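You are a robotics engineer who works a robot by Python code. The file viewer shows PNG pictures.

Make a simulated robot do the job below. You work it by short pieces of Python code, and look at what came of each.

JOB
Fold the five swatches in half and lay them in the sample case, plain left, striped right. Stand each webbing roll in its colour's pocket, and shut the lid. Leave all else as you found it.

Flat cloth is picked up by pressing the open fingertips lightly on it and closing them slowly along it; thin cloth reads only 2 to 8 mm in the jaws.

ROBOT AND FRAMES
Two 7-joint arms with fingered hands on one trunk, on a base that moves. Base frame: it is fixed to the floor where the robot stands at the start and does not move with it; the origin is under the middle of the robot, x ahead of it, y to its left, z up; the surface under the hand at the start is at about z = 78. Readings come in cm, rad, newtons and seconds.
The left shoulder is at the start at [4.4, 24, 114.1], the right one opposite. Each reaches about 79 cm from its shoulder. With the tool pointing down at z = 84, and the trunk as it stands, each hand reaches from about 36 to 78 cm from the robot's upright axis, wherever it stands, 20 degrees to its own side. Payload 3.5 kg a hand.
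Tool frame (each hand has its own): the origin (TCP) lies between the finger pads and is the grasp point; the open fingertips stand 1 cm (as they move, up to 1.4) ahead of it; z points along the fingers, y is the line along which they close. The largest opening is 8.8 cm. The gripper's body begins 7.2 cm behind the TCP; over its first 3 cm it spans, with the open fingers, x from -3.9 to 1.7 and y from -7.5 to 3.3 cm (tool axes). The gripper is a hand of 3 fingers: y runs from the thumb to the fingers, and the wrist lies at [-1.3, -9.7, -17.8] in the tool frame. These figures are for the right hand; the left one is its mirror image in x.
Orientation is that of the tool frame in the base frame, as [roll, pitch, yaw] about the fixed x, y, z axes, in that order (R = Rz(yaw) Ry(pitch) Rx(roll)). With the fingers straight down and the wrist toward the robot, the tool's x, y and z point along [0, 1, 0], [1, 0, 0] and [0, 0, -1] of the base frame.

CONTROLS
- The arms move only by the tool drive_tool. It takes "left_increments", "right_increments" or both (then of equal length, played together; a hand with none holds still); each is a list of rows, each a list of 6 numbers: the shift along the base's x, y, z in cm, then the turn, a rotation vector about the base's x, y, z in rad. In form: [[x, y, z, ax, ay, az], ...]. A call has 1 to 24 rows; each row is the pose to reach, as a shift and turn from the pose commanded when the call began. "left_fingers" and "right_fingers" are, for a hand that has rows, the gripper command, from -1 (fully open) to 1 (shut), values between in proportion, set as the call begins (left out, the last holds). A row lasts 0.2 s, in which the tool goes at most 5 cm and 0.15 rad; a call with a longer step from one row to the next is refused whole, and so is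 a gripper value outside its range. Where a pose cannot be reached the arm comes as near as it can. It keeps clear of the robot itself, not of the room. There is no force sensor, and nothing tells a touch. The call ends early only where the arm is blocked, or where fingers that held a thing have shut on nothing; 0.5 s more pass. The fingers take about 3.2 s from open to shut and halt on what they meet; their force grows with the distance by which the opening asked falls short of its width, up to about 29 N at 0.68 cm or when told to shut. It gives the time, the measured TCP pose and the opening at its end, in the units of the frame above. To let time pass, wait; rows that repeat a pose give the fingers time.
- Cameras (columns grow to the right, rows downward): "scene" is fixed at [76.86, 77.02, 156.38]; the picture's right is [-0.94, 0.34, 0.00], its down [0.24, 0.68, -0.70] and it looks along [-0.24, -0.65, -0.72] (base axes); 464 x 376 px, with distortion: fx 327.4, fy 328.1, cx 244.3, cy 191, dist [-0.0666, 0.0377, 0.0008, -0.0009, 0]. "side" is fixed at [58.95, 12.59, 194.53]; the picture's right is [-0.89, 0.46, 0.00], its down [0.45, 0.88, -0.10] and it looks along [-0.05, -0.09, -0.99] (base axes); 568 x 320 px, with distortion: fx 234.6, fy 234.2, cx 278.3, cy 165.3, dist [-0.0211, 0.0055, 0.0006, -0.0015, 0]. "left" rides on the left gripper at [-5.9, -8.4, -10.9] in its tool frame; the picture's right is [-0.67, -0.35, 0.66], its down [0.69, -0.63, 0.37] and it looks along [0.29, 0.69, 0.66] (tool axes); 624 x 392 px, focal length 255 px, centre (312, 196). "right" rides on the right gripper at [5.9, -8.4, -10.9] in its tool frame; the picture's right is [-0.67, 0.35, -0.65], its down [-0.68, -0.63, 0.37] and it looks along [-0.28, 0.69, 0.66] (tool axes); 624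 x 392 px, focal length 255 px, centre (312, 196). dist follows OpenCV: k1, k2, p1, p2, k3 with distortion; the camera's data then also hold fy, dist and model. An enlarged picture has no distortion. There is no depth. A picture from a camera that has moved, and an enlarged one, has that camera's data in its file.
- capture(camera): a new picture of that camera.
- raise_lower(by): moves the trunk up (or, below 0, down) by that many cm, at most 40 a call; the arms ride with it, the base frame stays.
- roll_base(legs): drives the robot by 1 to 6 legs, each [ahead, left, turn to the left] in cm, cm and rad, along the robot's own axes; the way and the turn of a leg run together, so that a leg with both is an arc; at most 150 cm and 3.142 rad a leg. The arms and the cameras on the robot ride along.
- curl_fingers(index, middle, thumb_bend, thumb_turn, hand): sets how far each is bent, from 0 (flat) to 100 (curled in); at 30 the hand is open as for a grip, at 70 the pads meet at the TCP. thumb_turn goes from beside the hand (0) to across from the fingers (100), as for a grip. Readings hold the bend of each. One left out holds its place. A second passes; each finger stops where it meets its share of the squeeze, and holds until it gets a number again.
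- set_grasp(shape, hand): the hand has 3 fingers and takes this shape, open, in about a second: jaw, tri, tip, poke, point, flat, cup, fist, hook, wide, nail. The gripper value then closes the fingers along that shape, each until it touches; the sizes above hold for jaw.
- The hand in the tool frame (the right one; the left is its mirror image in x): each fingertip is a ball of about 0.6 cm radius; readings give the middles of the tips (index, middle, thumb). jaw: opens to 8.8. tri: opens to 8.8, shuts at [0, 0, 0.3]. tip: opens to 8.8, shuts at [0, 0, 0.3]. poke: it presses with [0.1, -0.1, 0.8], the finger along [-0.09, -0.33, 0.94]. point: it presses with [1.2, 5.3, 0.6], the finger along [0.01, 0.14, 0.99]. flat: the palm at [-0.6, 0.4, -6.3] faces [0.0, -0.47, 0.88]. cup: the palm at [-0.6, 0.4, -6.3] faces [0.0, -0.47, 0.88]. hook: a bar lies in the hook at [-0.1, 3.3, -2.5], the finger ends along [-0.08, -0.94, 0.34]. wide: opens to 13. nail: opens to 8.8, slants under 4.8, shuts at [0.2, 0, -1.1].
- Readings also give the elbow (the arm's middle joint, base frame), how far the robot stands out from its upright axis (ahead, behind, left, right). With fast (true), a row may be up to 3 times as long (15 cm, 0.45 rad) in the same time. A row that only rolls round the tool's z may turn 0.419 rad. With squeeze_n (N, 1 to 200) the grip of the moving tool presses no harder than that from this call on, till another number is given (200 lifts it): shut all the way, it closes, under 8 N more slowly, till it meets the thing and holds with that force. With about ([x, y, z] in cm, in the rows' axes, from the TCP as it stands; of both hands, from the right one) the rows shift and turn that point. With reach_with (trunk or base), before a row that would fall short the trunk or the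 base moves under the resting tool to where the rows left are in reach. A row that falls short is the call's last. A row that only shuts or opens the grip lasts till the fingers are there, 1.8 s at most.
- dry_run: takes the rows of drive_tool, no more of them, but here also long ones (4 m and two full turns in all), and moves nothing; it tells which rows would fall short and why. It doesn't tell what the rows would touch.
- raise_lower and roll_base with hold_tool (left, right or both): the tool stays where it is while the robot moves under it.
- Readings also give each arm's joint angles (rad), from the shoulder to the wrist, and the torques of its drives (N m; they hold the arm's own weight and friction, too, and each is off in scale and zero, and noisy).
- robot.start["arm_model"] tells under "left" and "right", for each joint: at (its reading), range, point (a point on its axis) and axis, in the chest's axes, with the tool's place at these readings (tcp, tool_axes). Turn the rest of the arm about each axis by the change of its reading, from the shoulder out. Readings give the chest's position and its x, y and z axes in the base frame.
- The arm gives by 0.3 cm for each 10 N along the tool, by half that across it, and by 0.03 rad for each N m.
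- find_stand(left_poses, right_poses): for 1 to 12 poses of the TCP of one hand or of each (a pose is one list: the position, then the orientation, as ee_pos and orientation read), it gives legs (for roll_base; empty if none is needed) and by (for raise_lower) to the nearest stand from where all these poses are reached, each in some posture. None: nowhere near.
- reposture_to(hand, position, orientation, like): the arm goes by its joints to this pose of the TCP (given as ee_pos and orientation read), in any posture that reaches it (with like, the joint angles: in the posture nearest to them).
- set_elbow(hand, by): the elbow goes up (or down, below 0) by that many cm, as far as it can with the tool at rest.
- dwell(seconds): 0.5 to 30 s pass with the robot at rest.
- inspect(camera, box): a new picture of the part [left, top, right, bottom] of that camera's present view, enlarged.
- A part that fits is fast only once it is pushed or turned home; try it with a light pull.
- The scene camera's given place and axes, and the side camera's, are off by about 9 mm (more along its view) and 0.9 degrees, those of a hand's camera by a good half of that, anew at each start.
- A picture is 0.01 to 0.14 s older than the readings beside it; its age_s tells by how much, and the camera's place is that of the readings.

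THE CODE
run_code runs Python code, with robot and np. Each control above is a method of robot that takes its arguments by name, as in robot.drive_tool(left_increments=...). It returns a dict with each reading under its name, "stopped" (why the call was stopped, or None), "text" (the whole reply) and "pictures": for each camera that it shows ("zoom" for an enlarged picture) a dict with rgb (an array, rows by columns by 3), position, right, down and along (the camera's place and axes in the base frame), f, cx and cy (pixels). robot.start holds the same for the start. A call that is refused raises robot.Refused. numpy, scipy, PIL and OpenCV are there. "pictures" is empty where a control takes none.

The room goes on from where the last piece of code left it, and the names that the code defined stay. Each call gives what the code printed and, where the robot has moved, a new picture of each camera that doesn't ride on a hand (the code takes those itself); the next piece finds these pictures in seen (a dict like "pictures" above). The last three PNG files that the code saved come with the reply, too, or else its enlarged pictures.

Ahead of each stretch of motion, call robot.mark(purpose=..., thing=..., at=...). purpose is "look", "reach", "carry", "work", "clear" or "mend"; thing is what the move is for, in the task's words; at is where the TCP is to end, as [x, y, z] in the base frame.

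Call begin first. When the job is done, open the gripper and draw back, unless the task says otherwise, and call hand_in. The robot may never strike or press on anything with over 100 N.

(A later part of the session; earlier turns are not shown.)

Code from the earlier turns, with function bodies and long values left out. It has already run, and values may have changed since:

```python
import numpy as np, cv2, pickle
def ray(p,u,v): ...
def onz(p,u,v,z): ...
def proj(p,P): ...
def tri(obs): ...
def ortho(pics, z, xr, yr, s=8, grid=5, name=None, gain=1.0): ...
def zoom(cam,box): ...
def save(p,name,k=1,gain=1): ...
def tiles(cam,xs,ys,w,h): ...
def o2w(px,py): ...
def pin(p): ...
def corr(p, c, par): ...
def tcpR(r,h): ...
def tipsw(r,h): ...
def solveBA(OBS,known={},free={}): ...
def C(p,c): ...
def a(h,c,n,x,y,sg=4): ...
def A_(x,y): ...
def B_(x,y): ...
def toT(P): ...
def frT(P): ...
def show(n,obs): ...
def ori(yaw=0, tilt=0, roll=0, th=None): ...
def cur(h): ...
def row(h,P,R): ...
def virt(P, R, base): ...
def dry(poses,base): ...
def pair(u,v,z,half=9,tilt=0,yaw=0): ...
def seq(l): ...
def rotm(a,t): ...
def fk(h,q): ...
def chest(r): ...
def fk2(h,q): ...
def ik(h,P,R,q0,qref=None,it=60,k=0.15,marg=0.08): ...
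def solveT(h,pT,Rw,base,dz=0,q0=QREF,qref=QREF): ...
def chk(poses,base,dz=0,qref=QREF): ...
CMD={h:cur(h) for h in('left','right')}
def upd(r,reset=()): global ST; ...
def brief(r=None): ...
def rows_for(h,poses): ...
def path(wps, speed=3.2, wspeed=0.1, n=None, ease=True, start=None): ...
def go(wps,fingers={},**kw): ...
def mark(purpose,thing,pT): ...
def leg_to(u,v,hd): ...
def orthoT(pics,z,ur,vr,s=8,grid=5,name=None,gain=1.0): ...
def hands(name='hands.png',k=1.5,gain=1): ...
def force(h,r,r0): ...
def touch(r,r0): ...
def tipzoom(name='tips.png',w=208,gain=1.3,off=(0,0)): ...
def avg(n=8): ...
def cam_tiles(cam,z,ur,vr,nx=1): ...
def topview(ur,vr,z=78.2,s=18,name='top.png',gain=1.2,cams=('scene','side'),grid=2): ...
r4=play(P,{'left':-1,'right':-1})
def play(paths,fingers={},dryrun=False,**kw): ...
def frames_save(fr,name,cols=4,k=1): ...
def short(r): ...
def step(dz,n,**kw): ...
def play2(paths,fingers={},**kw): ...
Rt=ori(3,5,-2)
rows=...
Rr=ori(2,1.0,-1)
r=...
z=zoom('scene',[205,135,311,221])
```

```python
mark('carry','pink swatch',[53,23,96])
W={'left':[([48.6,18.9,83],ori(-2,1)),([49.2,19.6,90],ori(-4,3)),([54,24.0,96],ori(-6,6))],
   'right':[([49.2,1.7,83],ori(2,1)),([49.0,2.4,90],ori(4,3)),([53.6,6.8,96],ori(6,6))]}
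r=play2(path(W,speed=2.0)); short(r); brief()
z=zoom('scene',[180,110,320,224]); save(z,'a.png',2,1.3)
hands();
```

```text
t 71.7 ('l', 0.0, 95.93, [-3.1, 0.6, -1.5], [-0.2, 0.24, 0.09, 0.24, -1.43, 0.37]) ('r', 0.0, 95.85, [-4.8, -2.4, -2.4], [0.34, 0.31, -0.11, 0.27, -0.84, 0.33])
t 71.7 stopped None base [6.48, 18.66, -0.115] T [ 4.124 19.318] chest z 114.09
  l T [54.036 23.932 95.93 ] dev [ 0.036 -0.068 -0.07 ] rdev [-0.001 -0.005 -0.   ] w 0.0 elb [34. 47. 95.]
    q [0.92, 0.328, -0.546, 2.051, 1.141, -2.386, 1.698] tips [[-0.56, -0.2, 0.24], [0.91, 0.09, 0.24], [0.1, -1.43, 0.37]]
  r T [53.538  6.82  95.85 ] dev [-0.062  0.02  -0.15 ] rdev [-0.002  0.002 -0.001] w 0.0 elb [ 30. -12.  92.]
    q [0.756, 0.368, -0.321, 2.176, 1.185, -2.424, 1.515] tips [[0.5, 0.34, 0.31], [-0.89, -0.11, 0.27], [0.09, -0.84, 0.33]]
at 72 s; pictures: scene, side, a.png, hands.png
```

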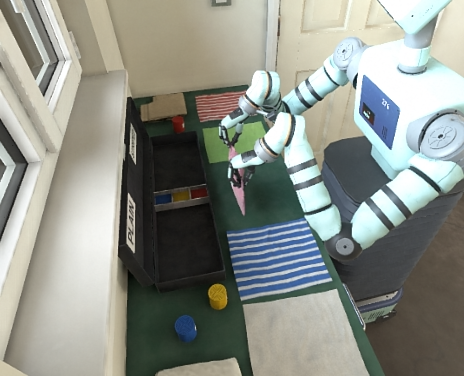

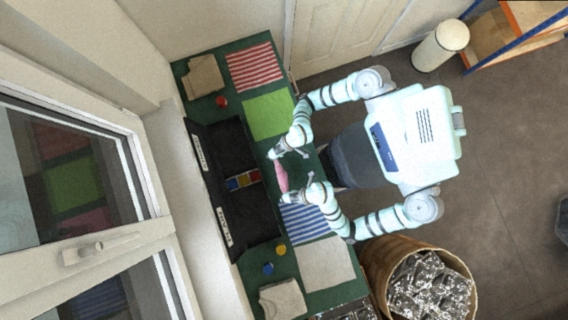

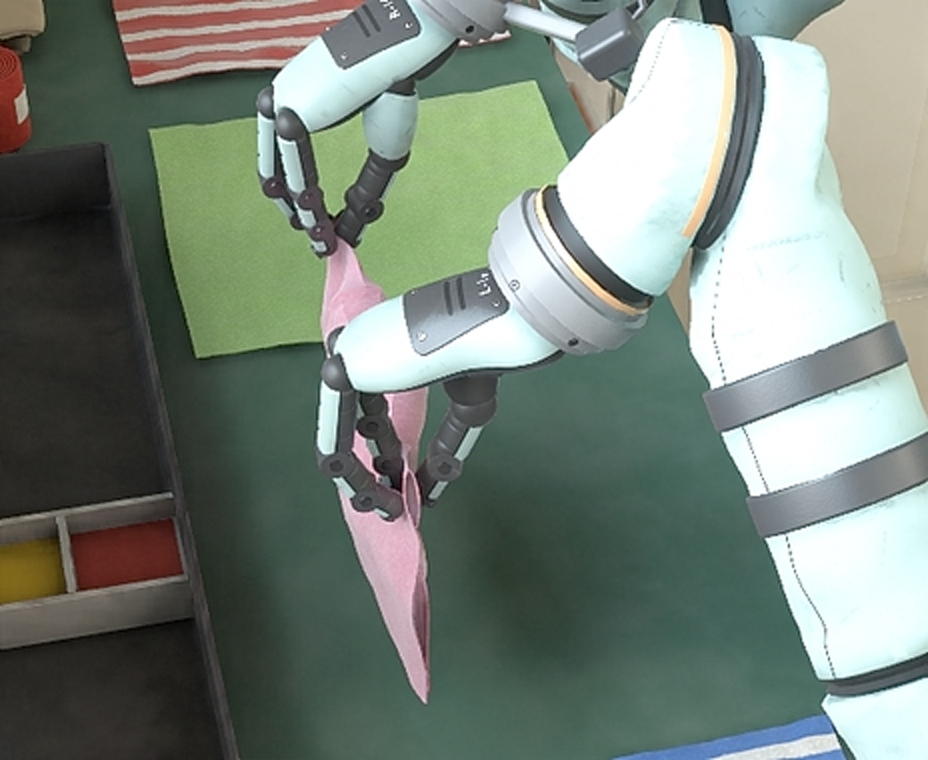

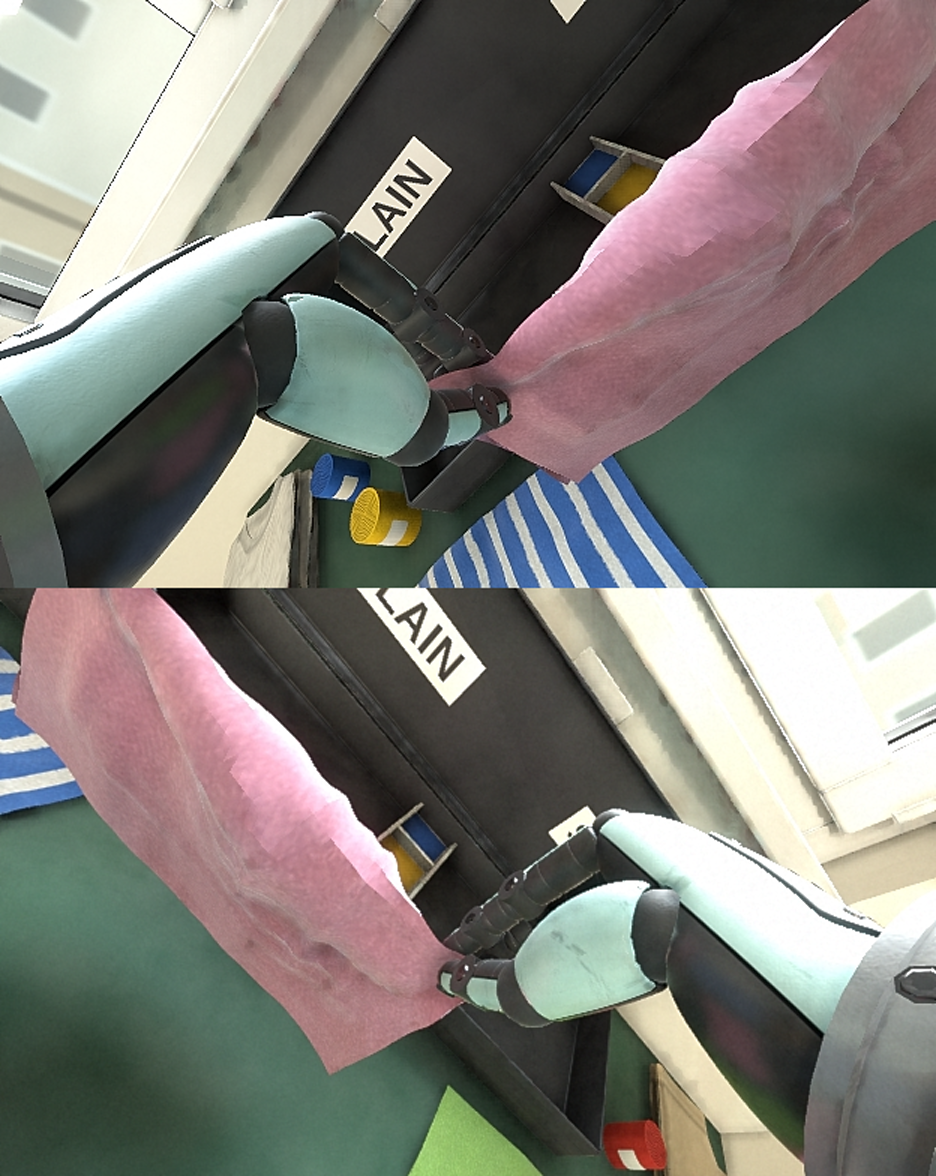

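```python
def lay_wps(vc,sep,dl=0.2,dr=-0.2,floor=78.6,hang=10.3,yaw=6,u_end=67.6):
    # returns approach and laying waypoints
    def pr(u,z,tilt): return {'left':([u+dl,vc+sep/2,z],ori(-yaw,tilt)),'right':([u+dr,vc-sep/2,z],ori(yaw,tilt))}
    u0=u_end+hang+0.2; zt=floor+hang+0.5
    app=[pr(67,96.2,12),pr(u0-1.5,95,16),pr(u0+0.2,zt+2.2,16)]
    lay=[pr(u0-0.3,zt,16),pr(u0-1.9,zt-1.4,15),pr(u0-4.4,zt-3.4,12),pr(u0-7.1,zt-5.9,9),pr(u0-9.6,floor+2.4,5),pr(u_end,floor+1.5,3)]
    return app,lay
app,lay=lay_wps(27.6,17.2)
app[0]={h:([67,app[0][h][0][1]-2.5,96.2],app[0][h][1]) for h in app[0]}
print(play(seq(app+lay),dryrun=True)['text'][:300])
mark('carry','pink swatch',[67.8,36.2,80.1])
r=play2(path(seq(app),speed=2.8)); brief()
z=zoom('scene',[110,120,270,250]); save(z,'a.png',2,1.5)
hands(gain=1.3);
```

```text
every row is in reach
left fingertips at the last pose, as now bent (base frame): [[71.5, 27.0, 79.8], [72.1, 28.3, 79.7], [70.6, 27.9, 79.6]]
right fingertips at the last pose, as now bent (base frame): [[69.4, 11.0, 79.7], [69.0, 9.6, 79.6], [68.3, 10.7, 79.6]]
t 75.7 stopped None base [6.48, 18.66, -0.115] T [ 4.124 19.318] chest z 114.15
  l T [78.526 36.214 91.48 ] dev [ 0.026  0.014 -0.12 ] rdev [ 0.003 -0.004 -0.002] w 0.0 elb [ 38.  50. 102.]
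    q [1.136, 0.478, -0.49, 1.058, 0.749, -1.084, 0.73] tips [[-0.56, -0.2, 0.24], [0.91, 0.09, 0.24], [0.1, -1.43, 0.37]]
  r T [77.969 19.003 91.46 ] dev [-0.131  0.003 -0.14 ] rdev [ 0.002  0.004 -0.003] w 0.0 elb [ 40.   0. 105.]
    q [1.356, 0.157, -0.653, 0.766, 0.553, -1.086, 1.026] tips [[0.5, 0.34, 0.31], [-0.89, -0.11, 0.27], [0.09, -0.84, 0.33]]
at 76 s; pictures: scene, side, a.png, hands.png
```

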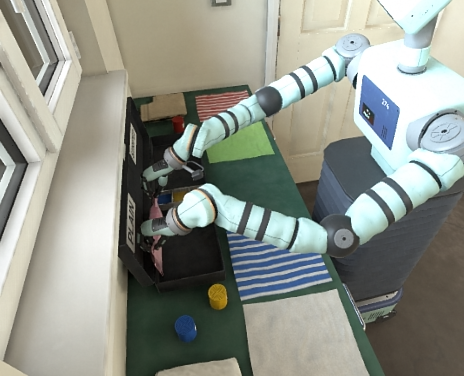

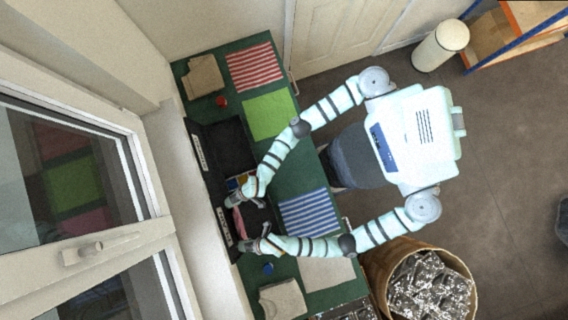

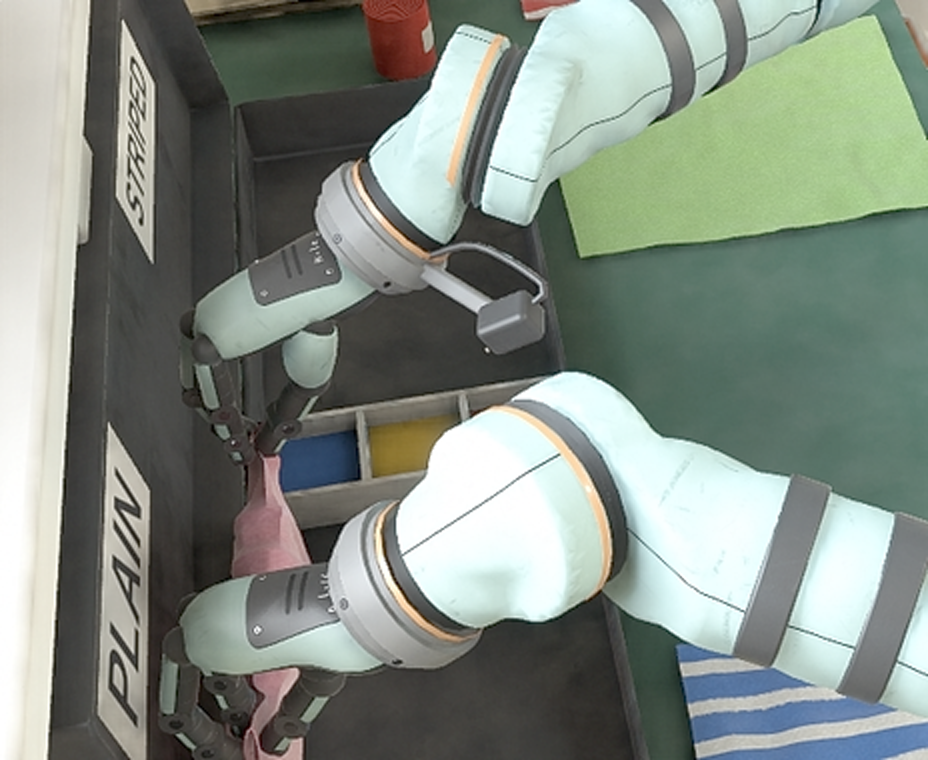

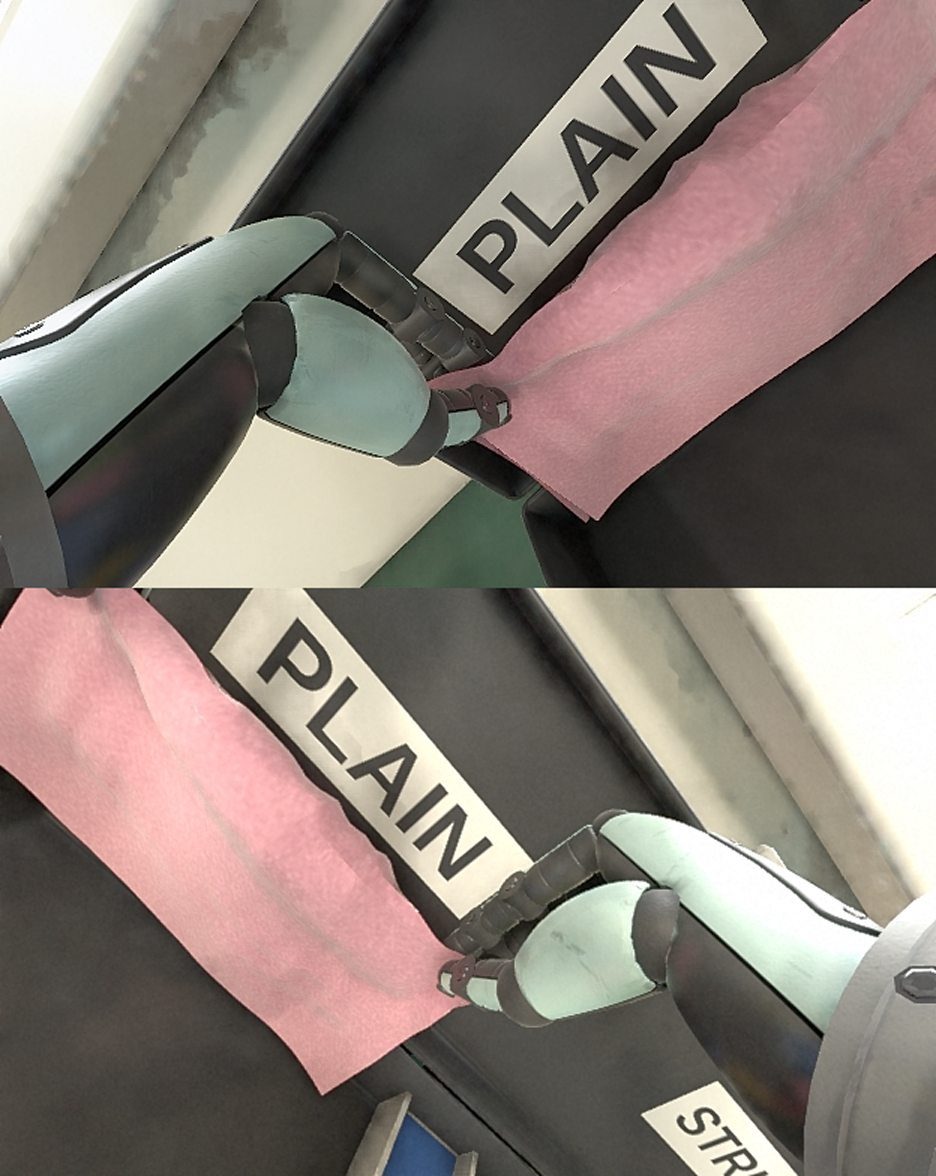

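```python
r=play2(path(seq(lay),speed=1.5)); brief(); short(r)
z=zoom('scene',[130,170,250,300]); save(z,'a.png',2,1.5)
hands(gain=1.3)
topview((58,82),(10,45),z=79,s=20,cams=('side','right'),gain=1.4)
```

```text
t 79.2 stopped None base [6.48, 18.66, -0.115] T [ 4.124 19.318] chest z 114.2
  l T [67.78  36.165 79.99 ] dev [-0.02  -0.035 -0.11 ] rdev [-0.001 -0.009 -0.   ] w 0.0 elb [32. 53. 95.]
    q [0.841, 0.504, -0.534, 1.365, 0.782, -1.302, 0.906] tips [[-0.56, -0.2, 0.24], [0.91, 0.09, 0.24], [0.1, -1.43, 0.37]]
  r T [67.219 18.984 80.02 ] dev [-0.181 -0.016 -0.08 ] rdev [-0.004 -0.001  0.001] w 0.0 elb [35. -3. 96.]
    q [1.035, 0.168, -0.684, 1.126, 0.6, -1.379, 1.169] tips [[0.4, 0.3, 0.35], [-0.89, -0.11, 0.27], [0.09, -0.84, 0.33]]
t 79.2 ('l', 0.0, 79.99, [1.1, -2.6, -7.2], [-0.2, 0.24, 0.09, 0.24, -1.43, 0.37]) ('r', 0.0, 80.02, [2.4, -0.7, -9.4], [0.3, 0.35, -0.11, 0.27, -0.84, 0.33])
at 79 s; pictures: scene, side, a.png, hands.png, top.png
```

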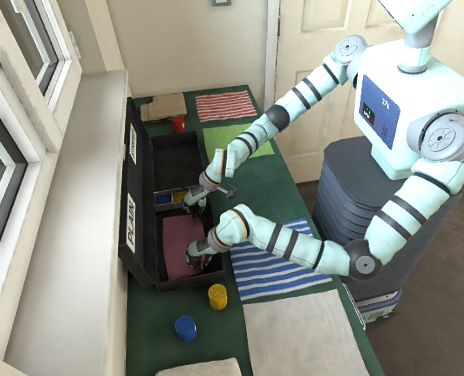

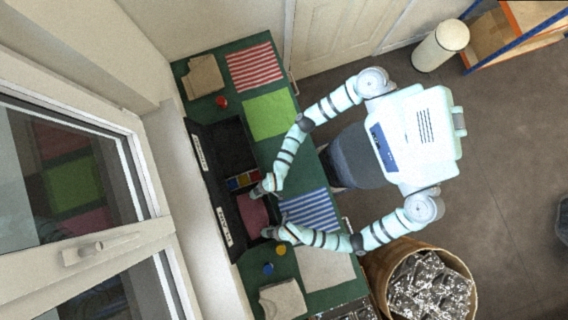

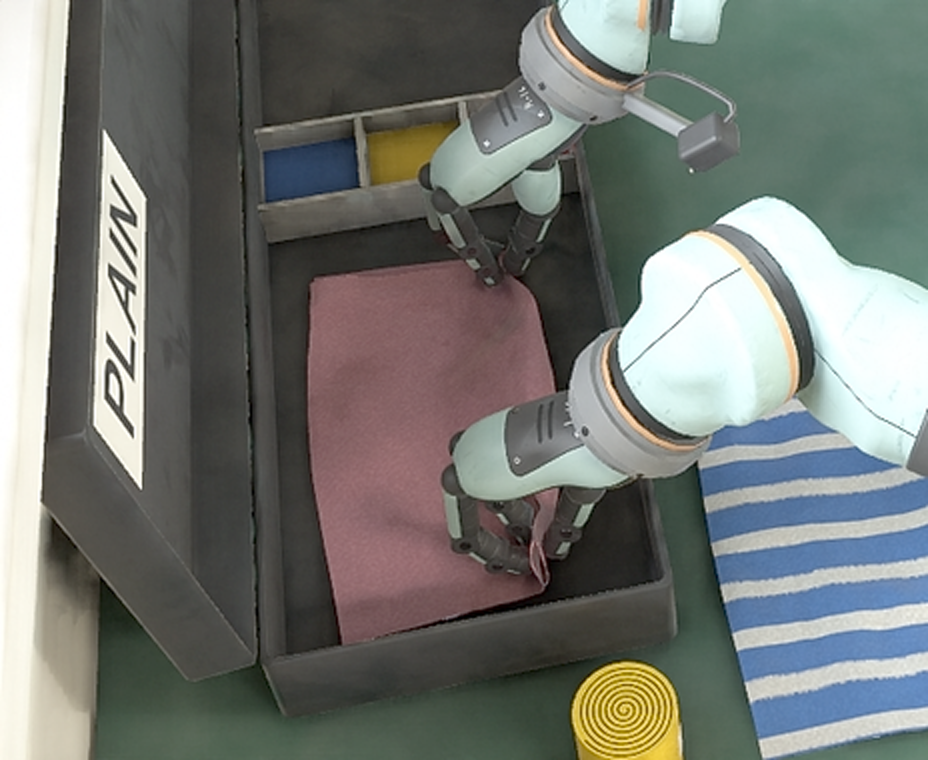

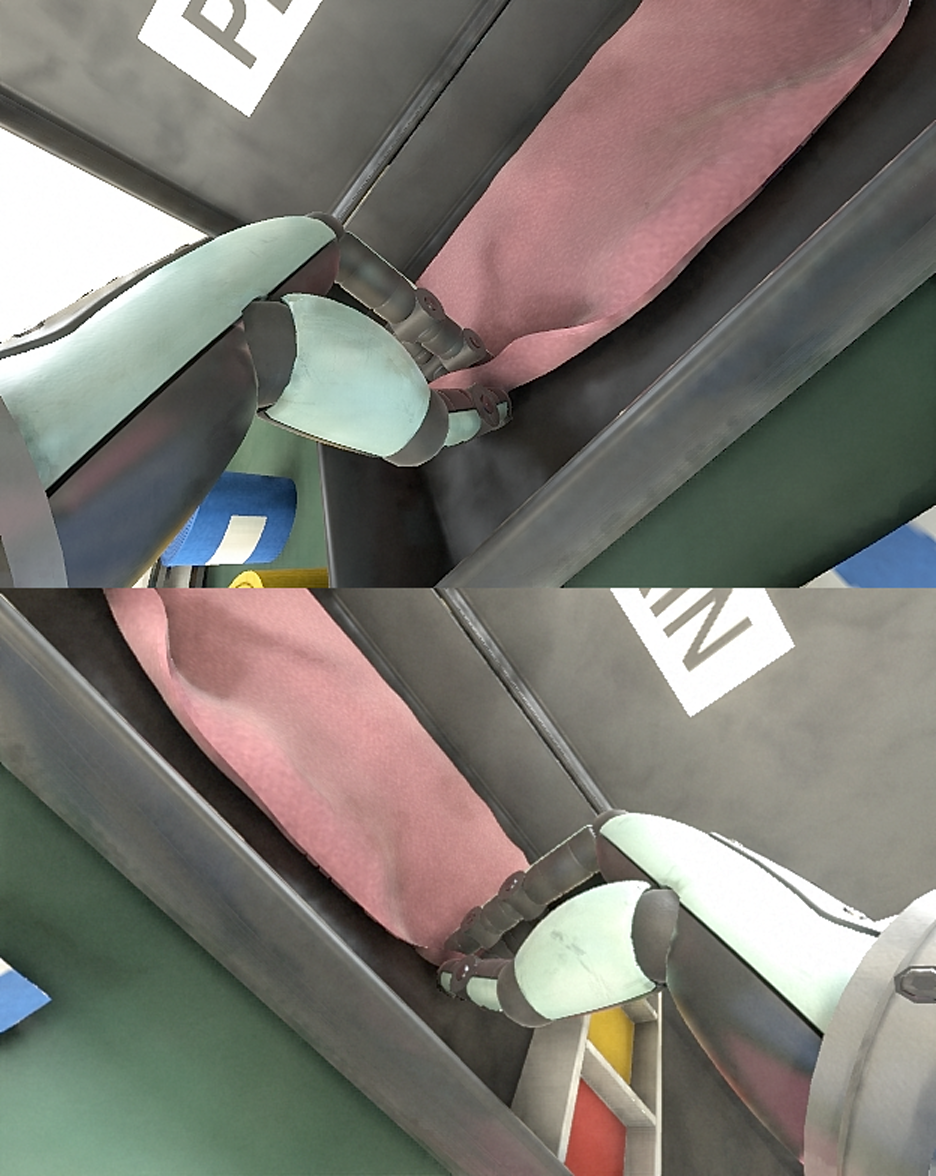

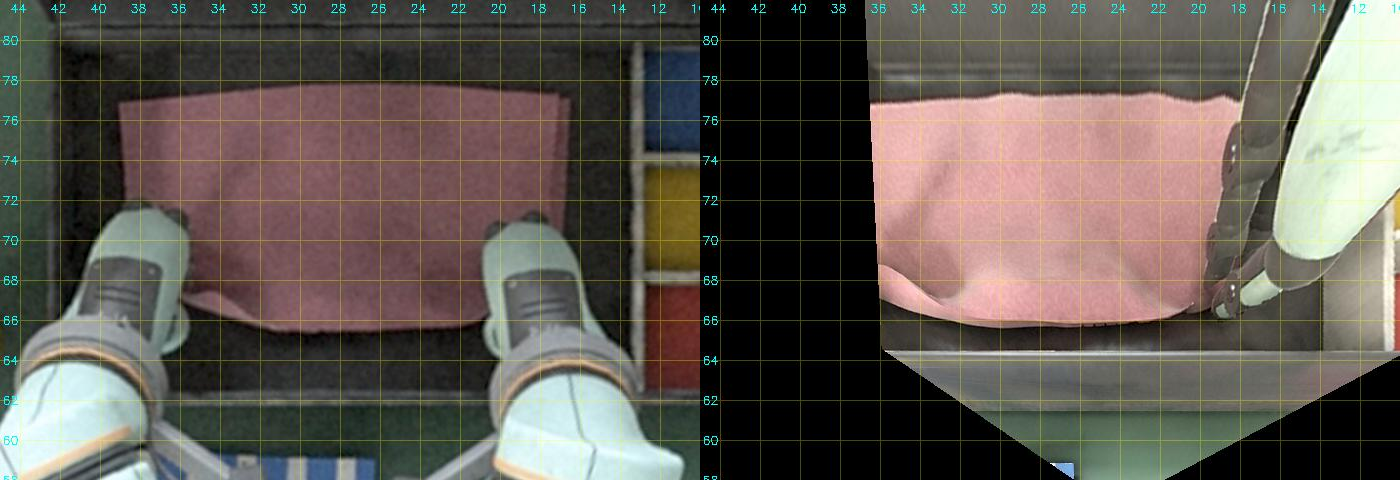

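```python
def release(zup=87.5):
    rows={}
    for h in CMD:
        p=toT(CMD[h][0]); R=CMD[h][1]
        rows[h]=[(p+d,R) for d in ([0,0,0.1],[0,0,0.2],[0,0,0.3],[0,0,0.5],[-0.1,0,1.2],[-0.3,0,2.4],[-0.5,0,4.0],[-0.9,0,6.0],[-1.8,0,zup-p[2]])]
    return play2(rows,{'left':0.45,'right':0.45})
mark('clear','pink swatch',[66,36.2,87.5])
r=release(); short(r)
z=zoom('scene',[130,170,250,300]); save(z,'a.png',2,1.5)
hands(gain=1.3);
```

```text
t 81.6 ('l', 2.39, 87.39, [2.0, -2.1, -7.5], [1.82, 0.33, 1.85, 0.28, -1.91, 0.29]) ('r', 2.48, 87.37, [2.5, -0.6, -9.8], [1.79, 0.39, 1.76, 0.29, -1.98, 0.21])
at 82 s; pictures: scene, side, a.png, hands.png
```

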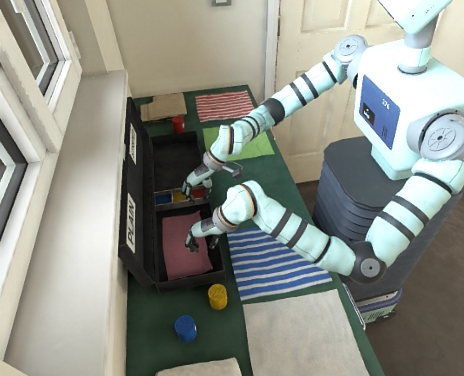

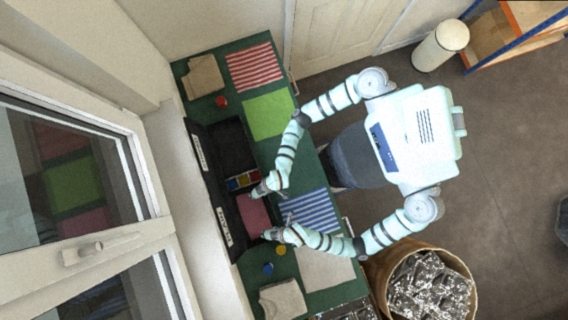

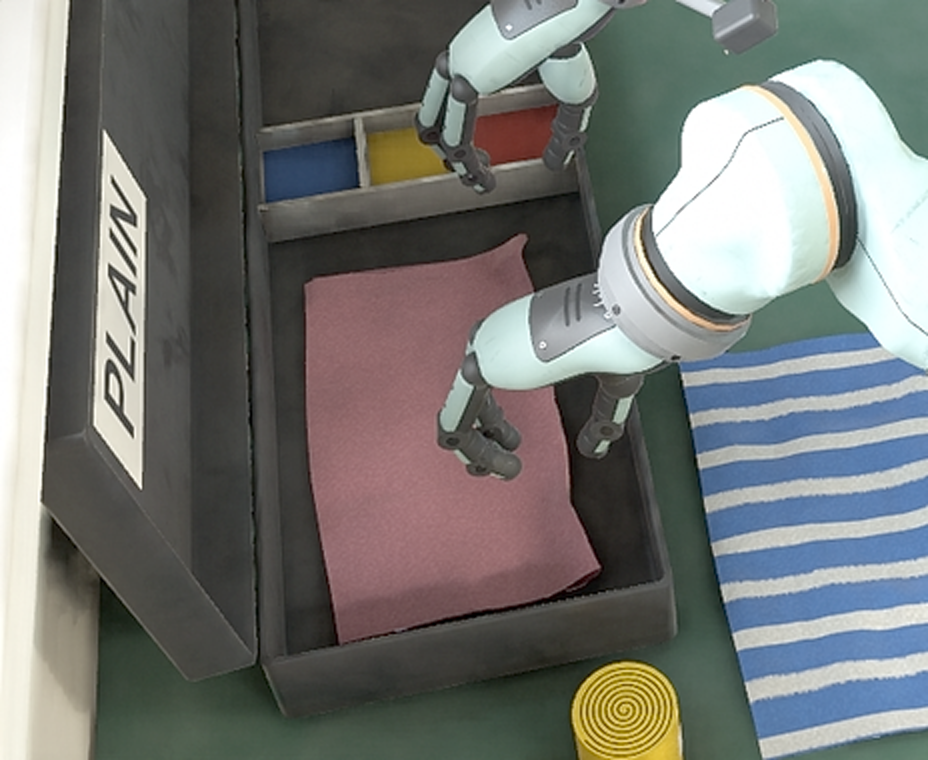

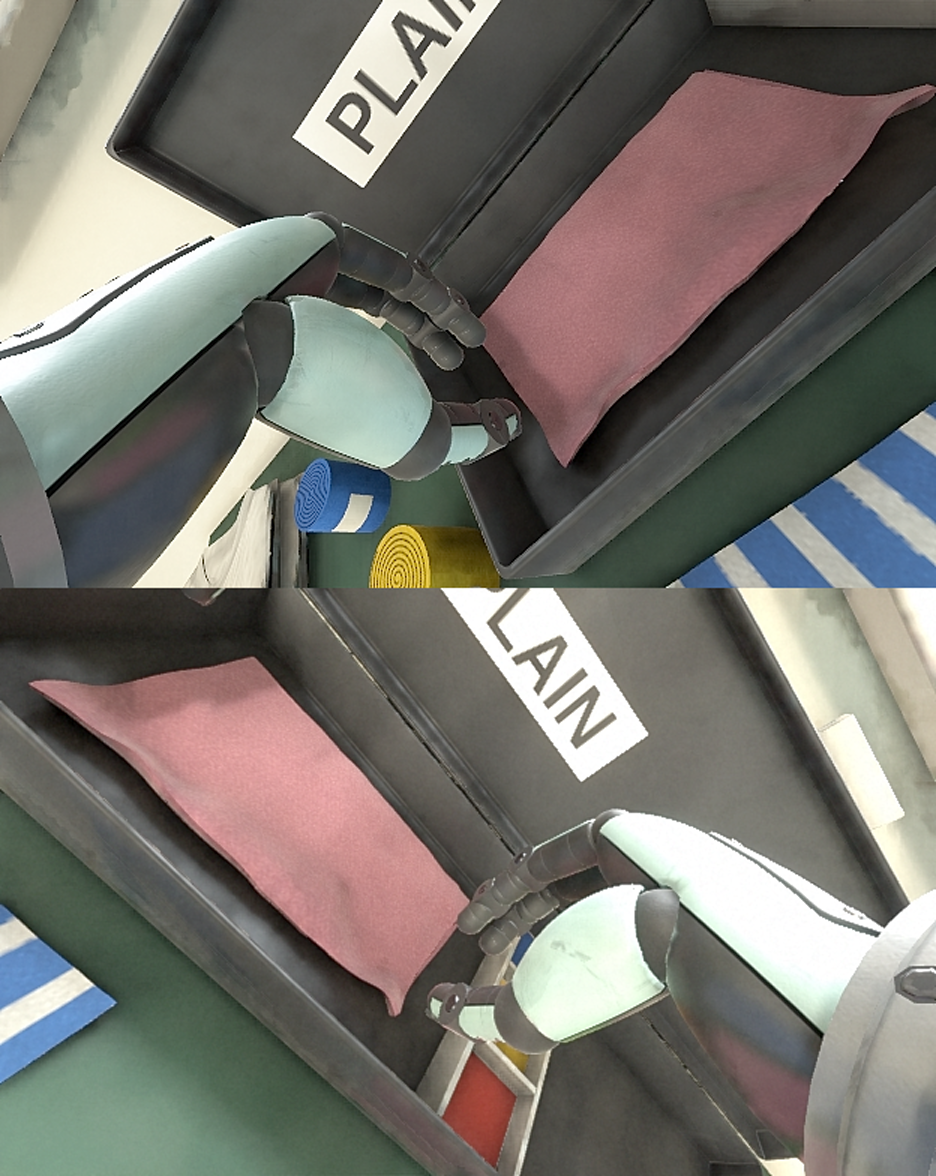

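```python
WH={'left':([49.8,70.0],-6),'right':([48.6,52.25],0)}
chk({h:[([*WH[h][0],z],ori(WH[h][1],0.8)) for z in(85,79,90)]+[([54,WH[h][0][1]-4,96],ori(WH[h][1],6))] for h in WH},(4,53,0))
dv=53-19.3
mark('reach','white swatch',[49.8,70,85])
W={h:[([60,toT(CMD[h][0])[1],88],ori(WH[h][1],2)),([WH[h][0][0],WH[h][0][1]-dv,85.5],ori(WH[h][1],0.8))] for h in WH}
r=play2(path(W,speed=3.0),{'left':-1,'right':-1})
r=upd(robot.roll_base(legs=[leg_to(4,53,0)]),('left','right')); brief()
topview((31,63),(45,78),s=20,cams=('side','right'))
topview((58,82),(10,45),z=79,s=20,cams=('side','scene'),gain=1.4,name='case.png')
```

```text
base (4, 53, 0) 0
  l [49.8 70.  85. ] err 0.0 0.00 q [ 0.51  0.65 -0.47  2.18  0.99 -1.92  1.36] elbow [23. 93. 92.]
  l [49.8 70.  79. ] err 0.0 0.00 q [ 0.43  0.64 -0.55  2.08  0.77 -1.67  1.26] elbow [21. 93. 90.]
  l [49.8 70.  90. ] err 0.0 0.00 q [ 0.61  0.67 -0.41  2.24  1.2  -2.13  1.5 ] elbow [26. 93. 93.]
  l [54. 66. 96.] err 0.0 0.00 q [ 0.83  0.58 -0.44  2.15  1.24 -2.23  1.58] elbow [32. 89. 96.]
  r [48.6  52.25 85.  ] err 0.0 0.00 q [ 0.74  0.21 -0.77  1.97  0.85 -2.28  1.8 ] elbow [28. 27. 90.]
  r [48.6  52.25 79.  ] err 0.0 0.00 q [ 0.67  0.25 -0.86  1.86  0.65 -2.01  1.72] elbow [27. 26. 89.]
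  r [48.6  52.25 90.  ] err 0.0 0.00 q [ 0.79  0.14 -0.66  2.02  1.04 -2.56  1.9 ] elbow [29. 30. 91.]
  r [54.   48.25 96.  ] err 0.0 0.00 q [ 0.95  0.3  -0.56  2.01  1.15 -2.48  1.84] elbow [34. 26. 95.]
t 87.1 stopped None base [10.57, 51.46, -0.128] T [ 4.128 52.372] chest z 114.13
  l T [50.027 69.305 85.43 ] dev [0. 0. 0.] rdev [0. 0. 0.] w 8.2 elb [24. 93. 92.]
    q [0.511, 0.67, -0.475, 2.211, 0.998, -1.922, 1.381] tips [[-0.51, 4.96, 0.21], [0.85, 4.99, 0.3], [-0.02, -5.01, 0.09]]
  r T [48.552 51.617 85.38 ] dev [0. 0. 0.] rdev [0. 0. 0.] w 8.06 elb [29. 26. 90.]
    q [0.756, 0.23, -0.796, 1.991, 0.908, -2.339, 1.892] tips [[0.55, 4.94, 0.1], [-0.9, 4.93, 0.41], [0.03, -5.06, 0.09]]
at 88 s; pictures: scene, side, top.png, case.png
```

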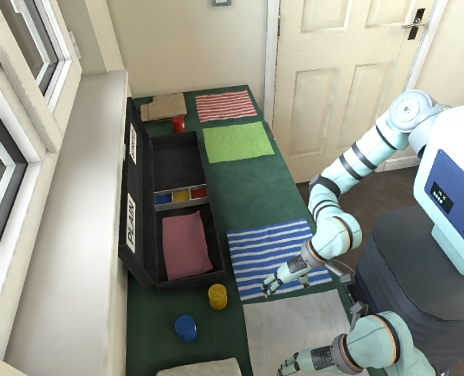

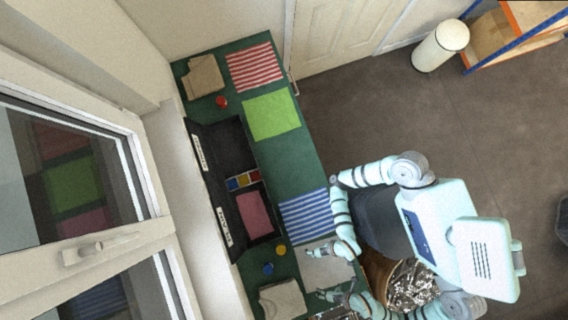

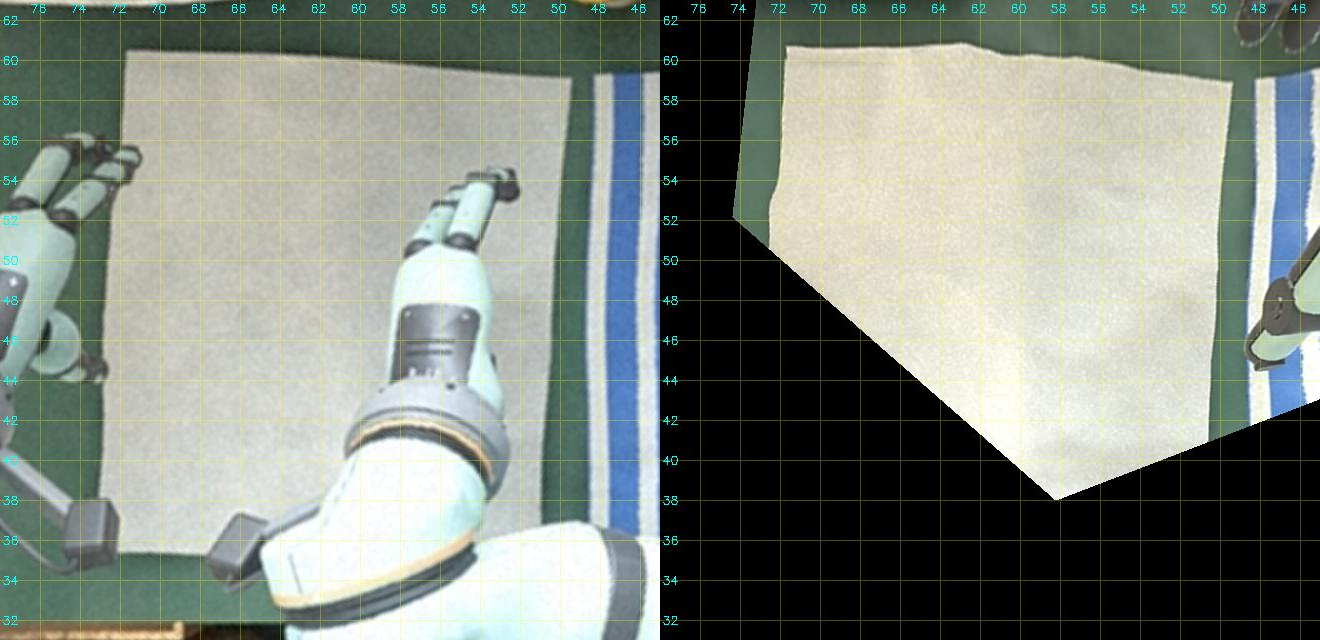

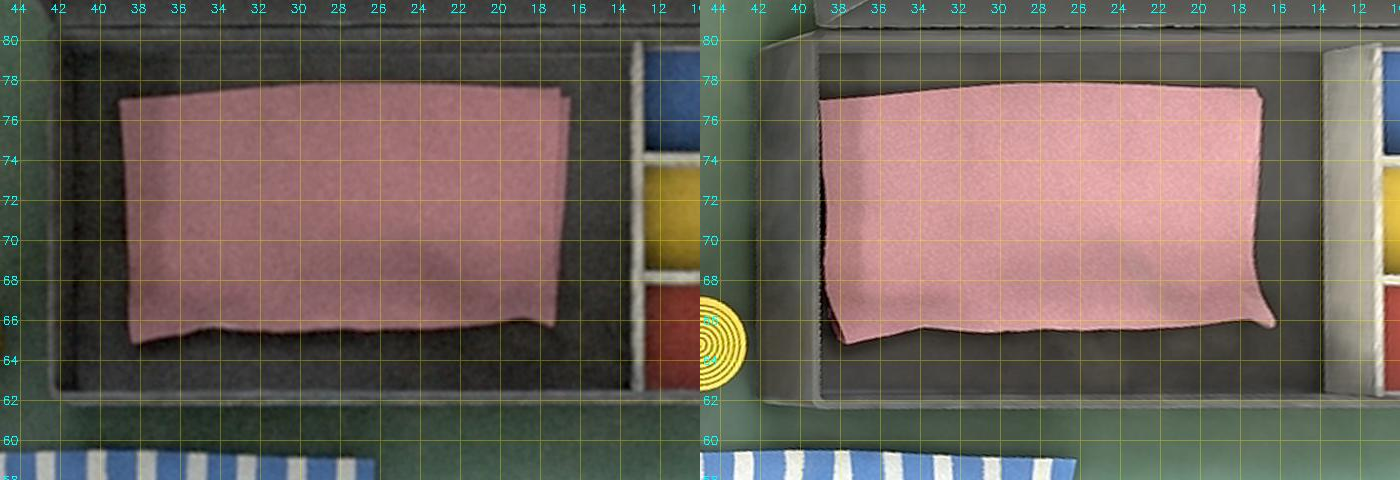

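```python
def st(r,ref):
    print('t',r['clock'],*[(h[0],'cmd %.2f'%CMD[h][0][2],r[h+'_ee_pos'][2],np.round(force(h,r,ref),1).tolist(),np.array(r[h+'_fingertips'])[:,1].tolist()) for h in('left','right')])
def gap(r,h):
    T=np.array(r[h+'_fingertips']); return max(T[0,1],T[1,1])-T[2,1]
def nudge(dz,n=1,**kw):
    return play2({h:[(toT(CMD[h][0])+[0,0,dz[h]*(i+1)/n],CMD[h][1]) for i in range(n)] for h in dz},**kw)
def touchdown(G,roll={'left':0,'right':-1},tilt=0.8,via=None):
    W={h:([] if via is None else via[h])+[([*G[h][0],79.45],ori(G[h][1],tilt,roll[h]))] for h in G}
    ref=play2(path(W,speed=2.2)); st(ref,ref)
    r=nudge({h:78.86-ref[h+'_ee_pos'][2] for h in G},2); st(r,ref)
    for i in range(2):
        F={h:force(h,r,ref)[2] for h in G}
        if min(F.values())>1.6: break
        r=nudge({h:(-0.11 if F[h]<=1.6 else 0) for h in G}); st(r,ref)
    return ref
def pinch(ref,box,hs=('left','right')):
    fr=[zoom(*box)['rgb']]
    r=nudge({h:0.14 for h in hs},1,fingers={h:1 for h in hs},squeeze_n=7); st(r,ref)
    for i in range(8):
        fr.append(zoom(*box)['rgb'])
        if max(gap(r,h) for h in hs)<2.1: break
        F={h:force(h,r,ref)[2] for h in hs}
        r=nudge({h:float(np.clip((F[h]-2.2)/25,0,0.15)) if F[h]>3 else 0 for h in hs},2); st(r,ref)
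    frames_save(fr,'movie.png',3)
    return r
mark('reach','white swatch',[49.8,70,78.9])
ref=touchdown(WH)
mark('work','white swatch',[49.8,70,79])
r=pinch(ref,('scene',[225,270,355,376]))
tipzoom(w=312)
topview((31,63),(45,78),s=20,cams=('side','scene'))
```

```text
t 89.2 ('l', 'cmd 79.45', 79.5, [0.0, 0.0, 0.0], [4.96, 4.99, -5.01]) ('r', 'cmd 79.45', 79.45, [0.0, 0.0, 0.0], [4.94, 4.93, -5.06])
t 90.2 ('l', 'cmd 78.81', 78.91, [-2.0, 1.2, 3.2], [4.96, 5.08, -5.01]) ('r', 'cmd 78.86', 78.96, [-0.7, -0.5, 2.8], [4.94, 4.93, -5.06])
t 90.9 ('l', 'cmd 78.95', 79.0, [0.5, 0.4, 1.7], [4.13, 4.24, -3.9]) ('r', 'cmd 79.00', 79.03, [0.8, 0.4, -0.7], [3.71, 4.32, -4.28])
t 91.8 ('l', 'cmd 78.95', 79.02, [-2.5, 0.6, 1.8], [4.42, 2.94, -2.87]) ('r', 'cmd 79.00', 79.07, [-2.4, -0.8, 1.8], [2.17, 2.92, -3.28])
t 92.7 ('l', 'cmd 78.95', 79.03, [1.2, 0.0, 1.5], [4.42, 1.72, -2.87]) ('r', 'cmd 79.00', 79.11, [-1.7, -0.1, 2.1], [0.93, 1.53, -2.61])
t 93.7 ('l', 'cmd 78.95', 79.05, [1.1, 0.3, 3.6], [4.42, 0.42, -2.87]) ('r', 'cmd 79.00', 79.13, [2.0, 0.9, 2.8], [-0.07, 0.25, -2.03])
t 95.4 ('l', 'cmd 79.01', 79.06, [-2.1, 0.9, 2.8], [3.19, -0.39, -1.34]) ('r', 'cmd 79.00', 79.18, [-0.7, 1.5, 5.0], [-0.32, 0.02, -1.31])
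t 96.3 ('l', 'cmd 79.01', 79.06, [-1.1, 0.6, 2.7], [3.07, -0.18, -1.21]) ('r', 'cmd 79.11', 79.22, [-0.4, 1.2, 2.2], [-0.32, -0.07, -1.33])
t 96.7 ('l', 'cmd 79.01', 79.06, [-1.3, 0.6, 2.3], [3.07, -0.18, -1.21]) ('r', 'cmd 79.11', 79.22, [-1.8, 0.6, 4.1], [-0.32, -0.07, -1.33])
t 97.3 ('l', 'cmd 79.01', 79.05, [0.5, -0.0, 0.6], [3.07, -0.18, -1.21]) ('r', 'cmd 79.19', 79.26, [-0.4, 0.4, 2.5], [-0.19, -0.07, -1.33])
t 97.7 ('l', 'cmd 79.01', 79.06, [-0.9, 0.5, 2.4], [3.07, -0.18, -1.21]) ('r', 'cmd 79.19', 79.25, [-0.1, 0.8, 2.0], [-0.19, -0.07, -1.33])
at 98 s; pictures: scene, side, movie.png, tips.png, top.png
```

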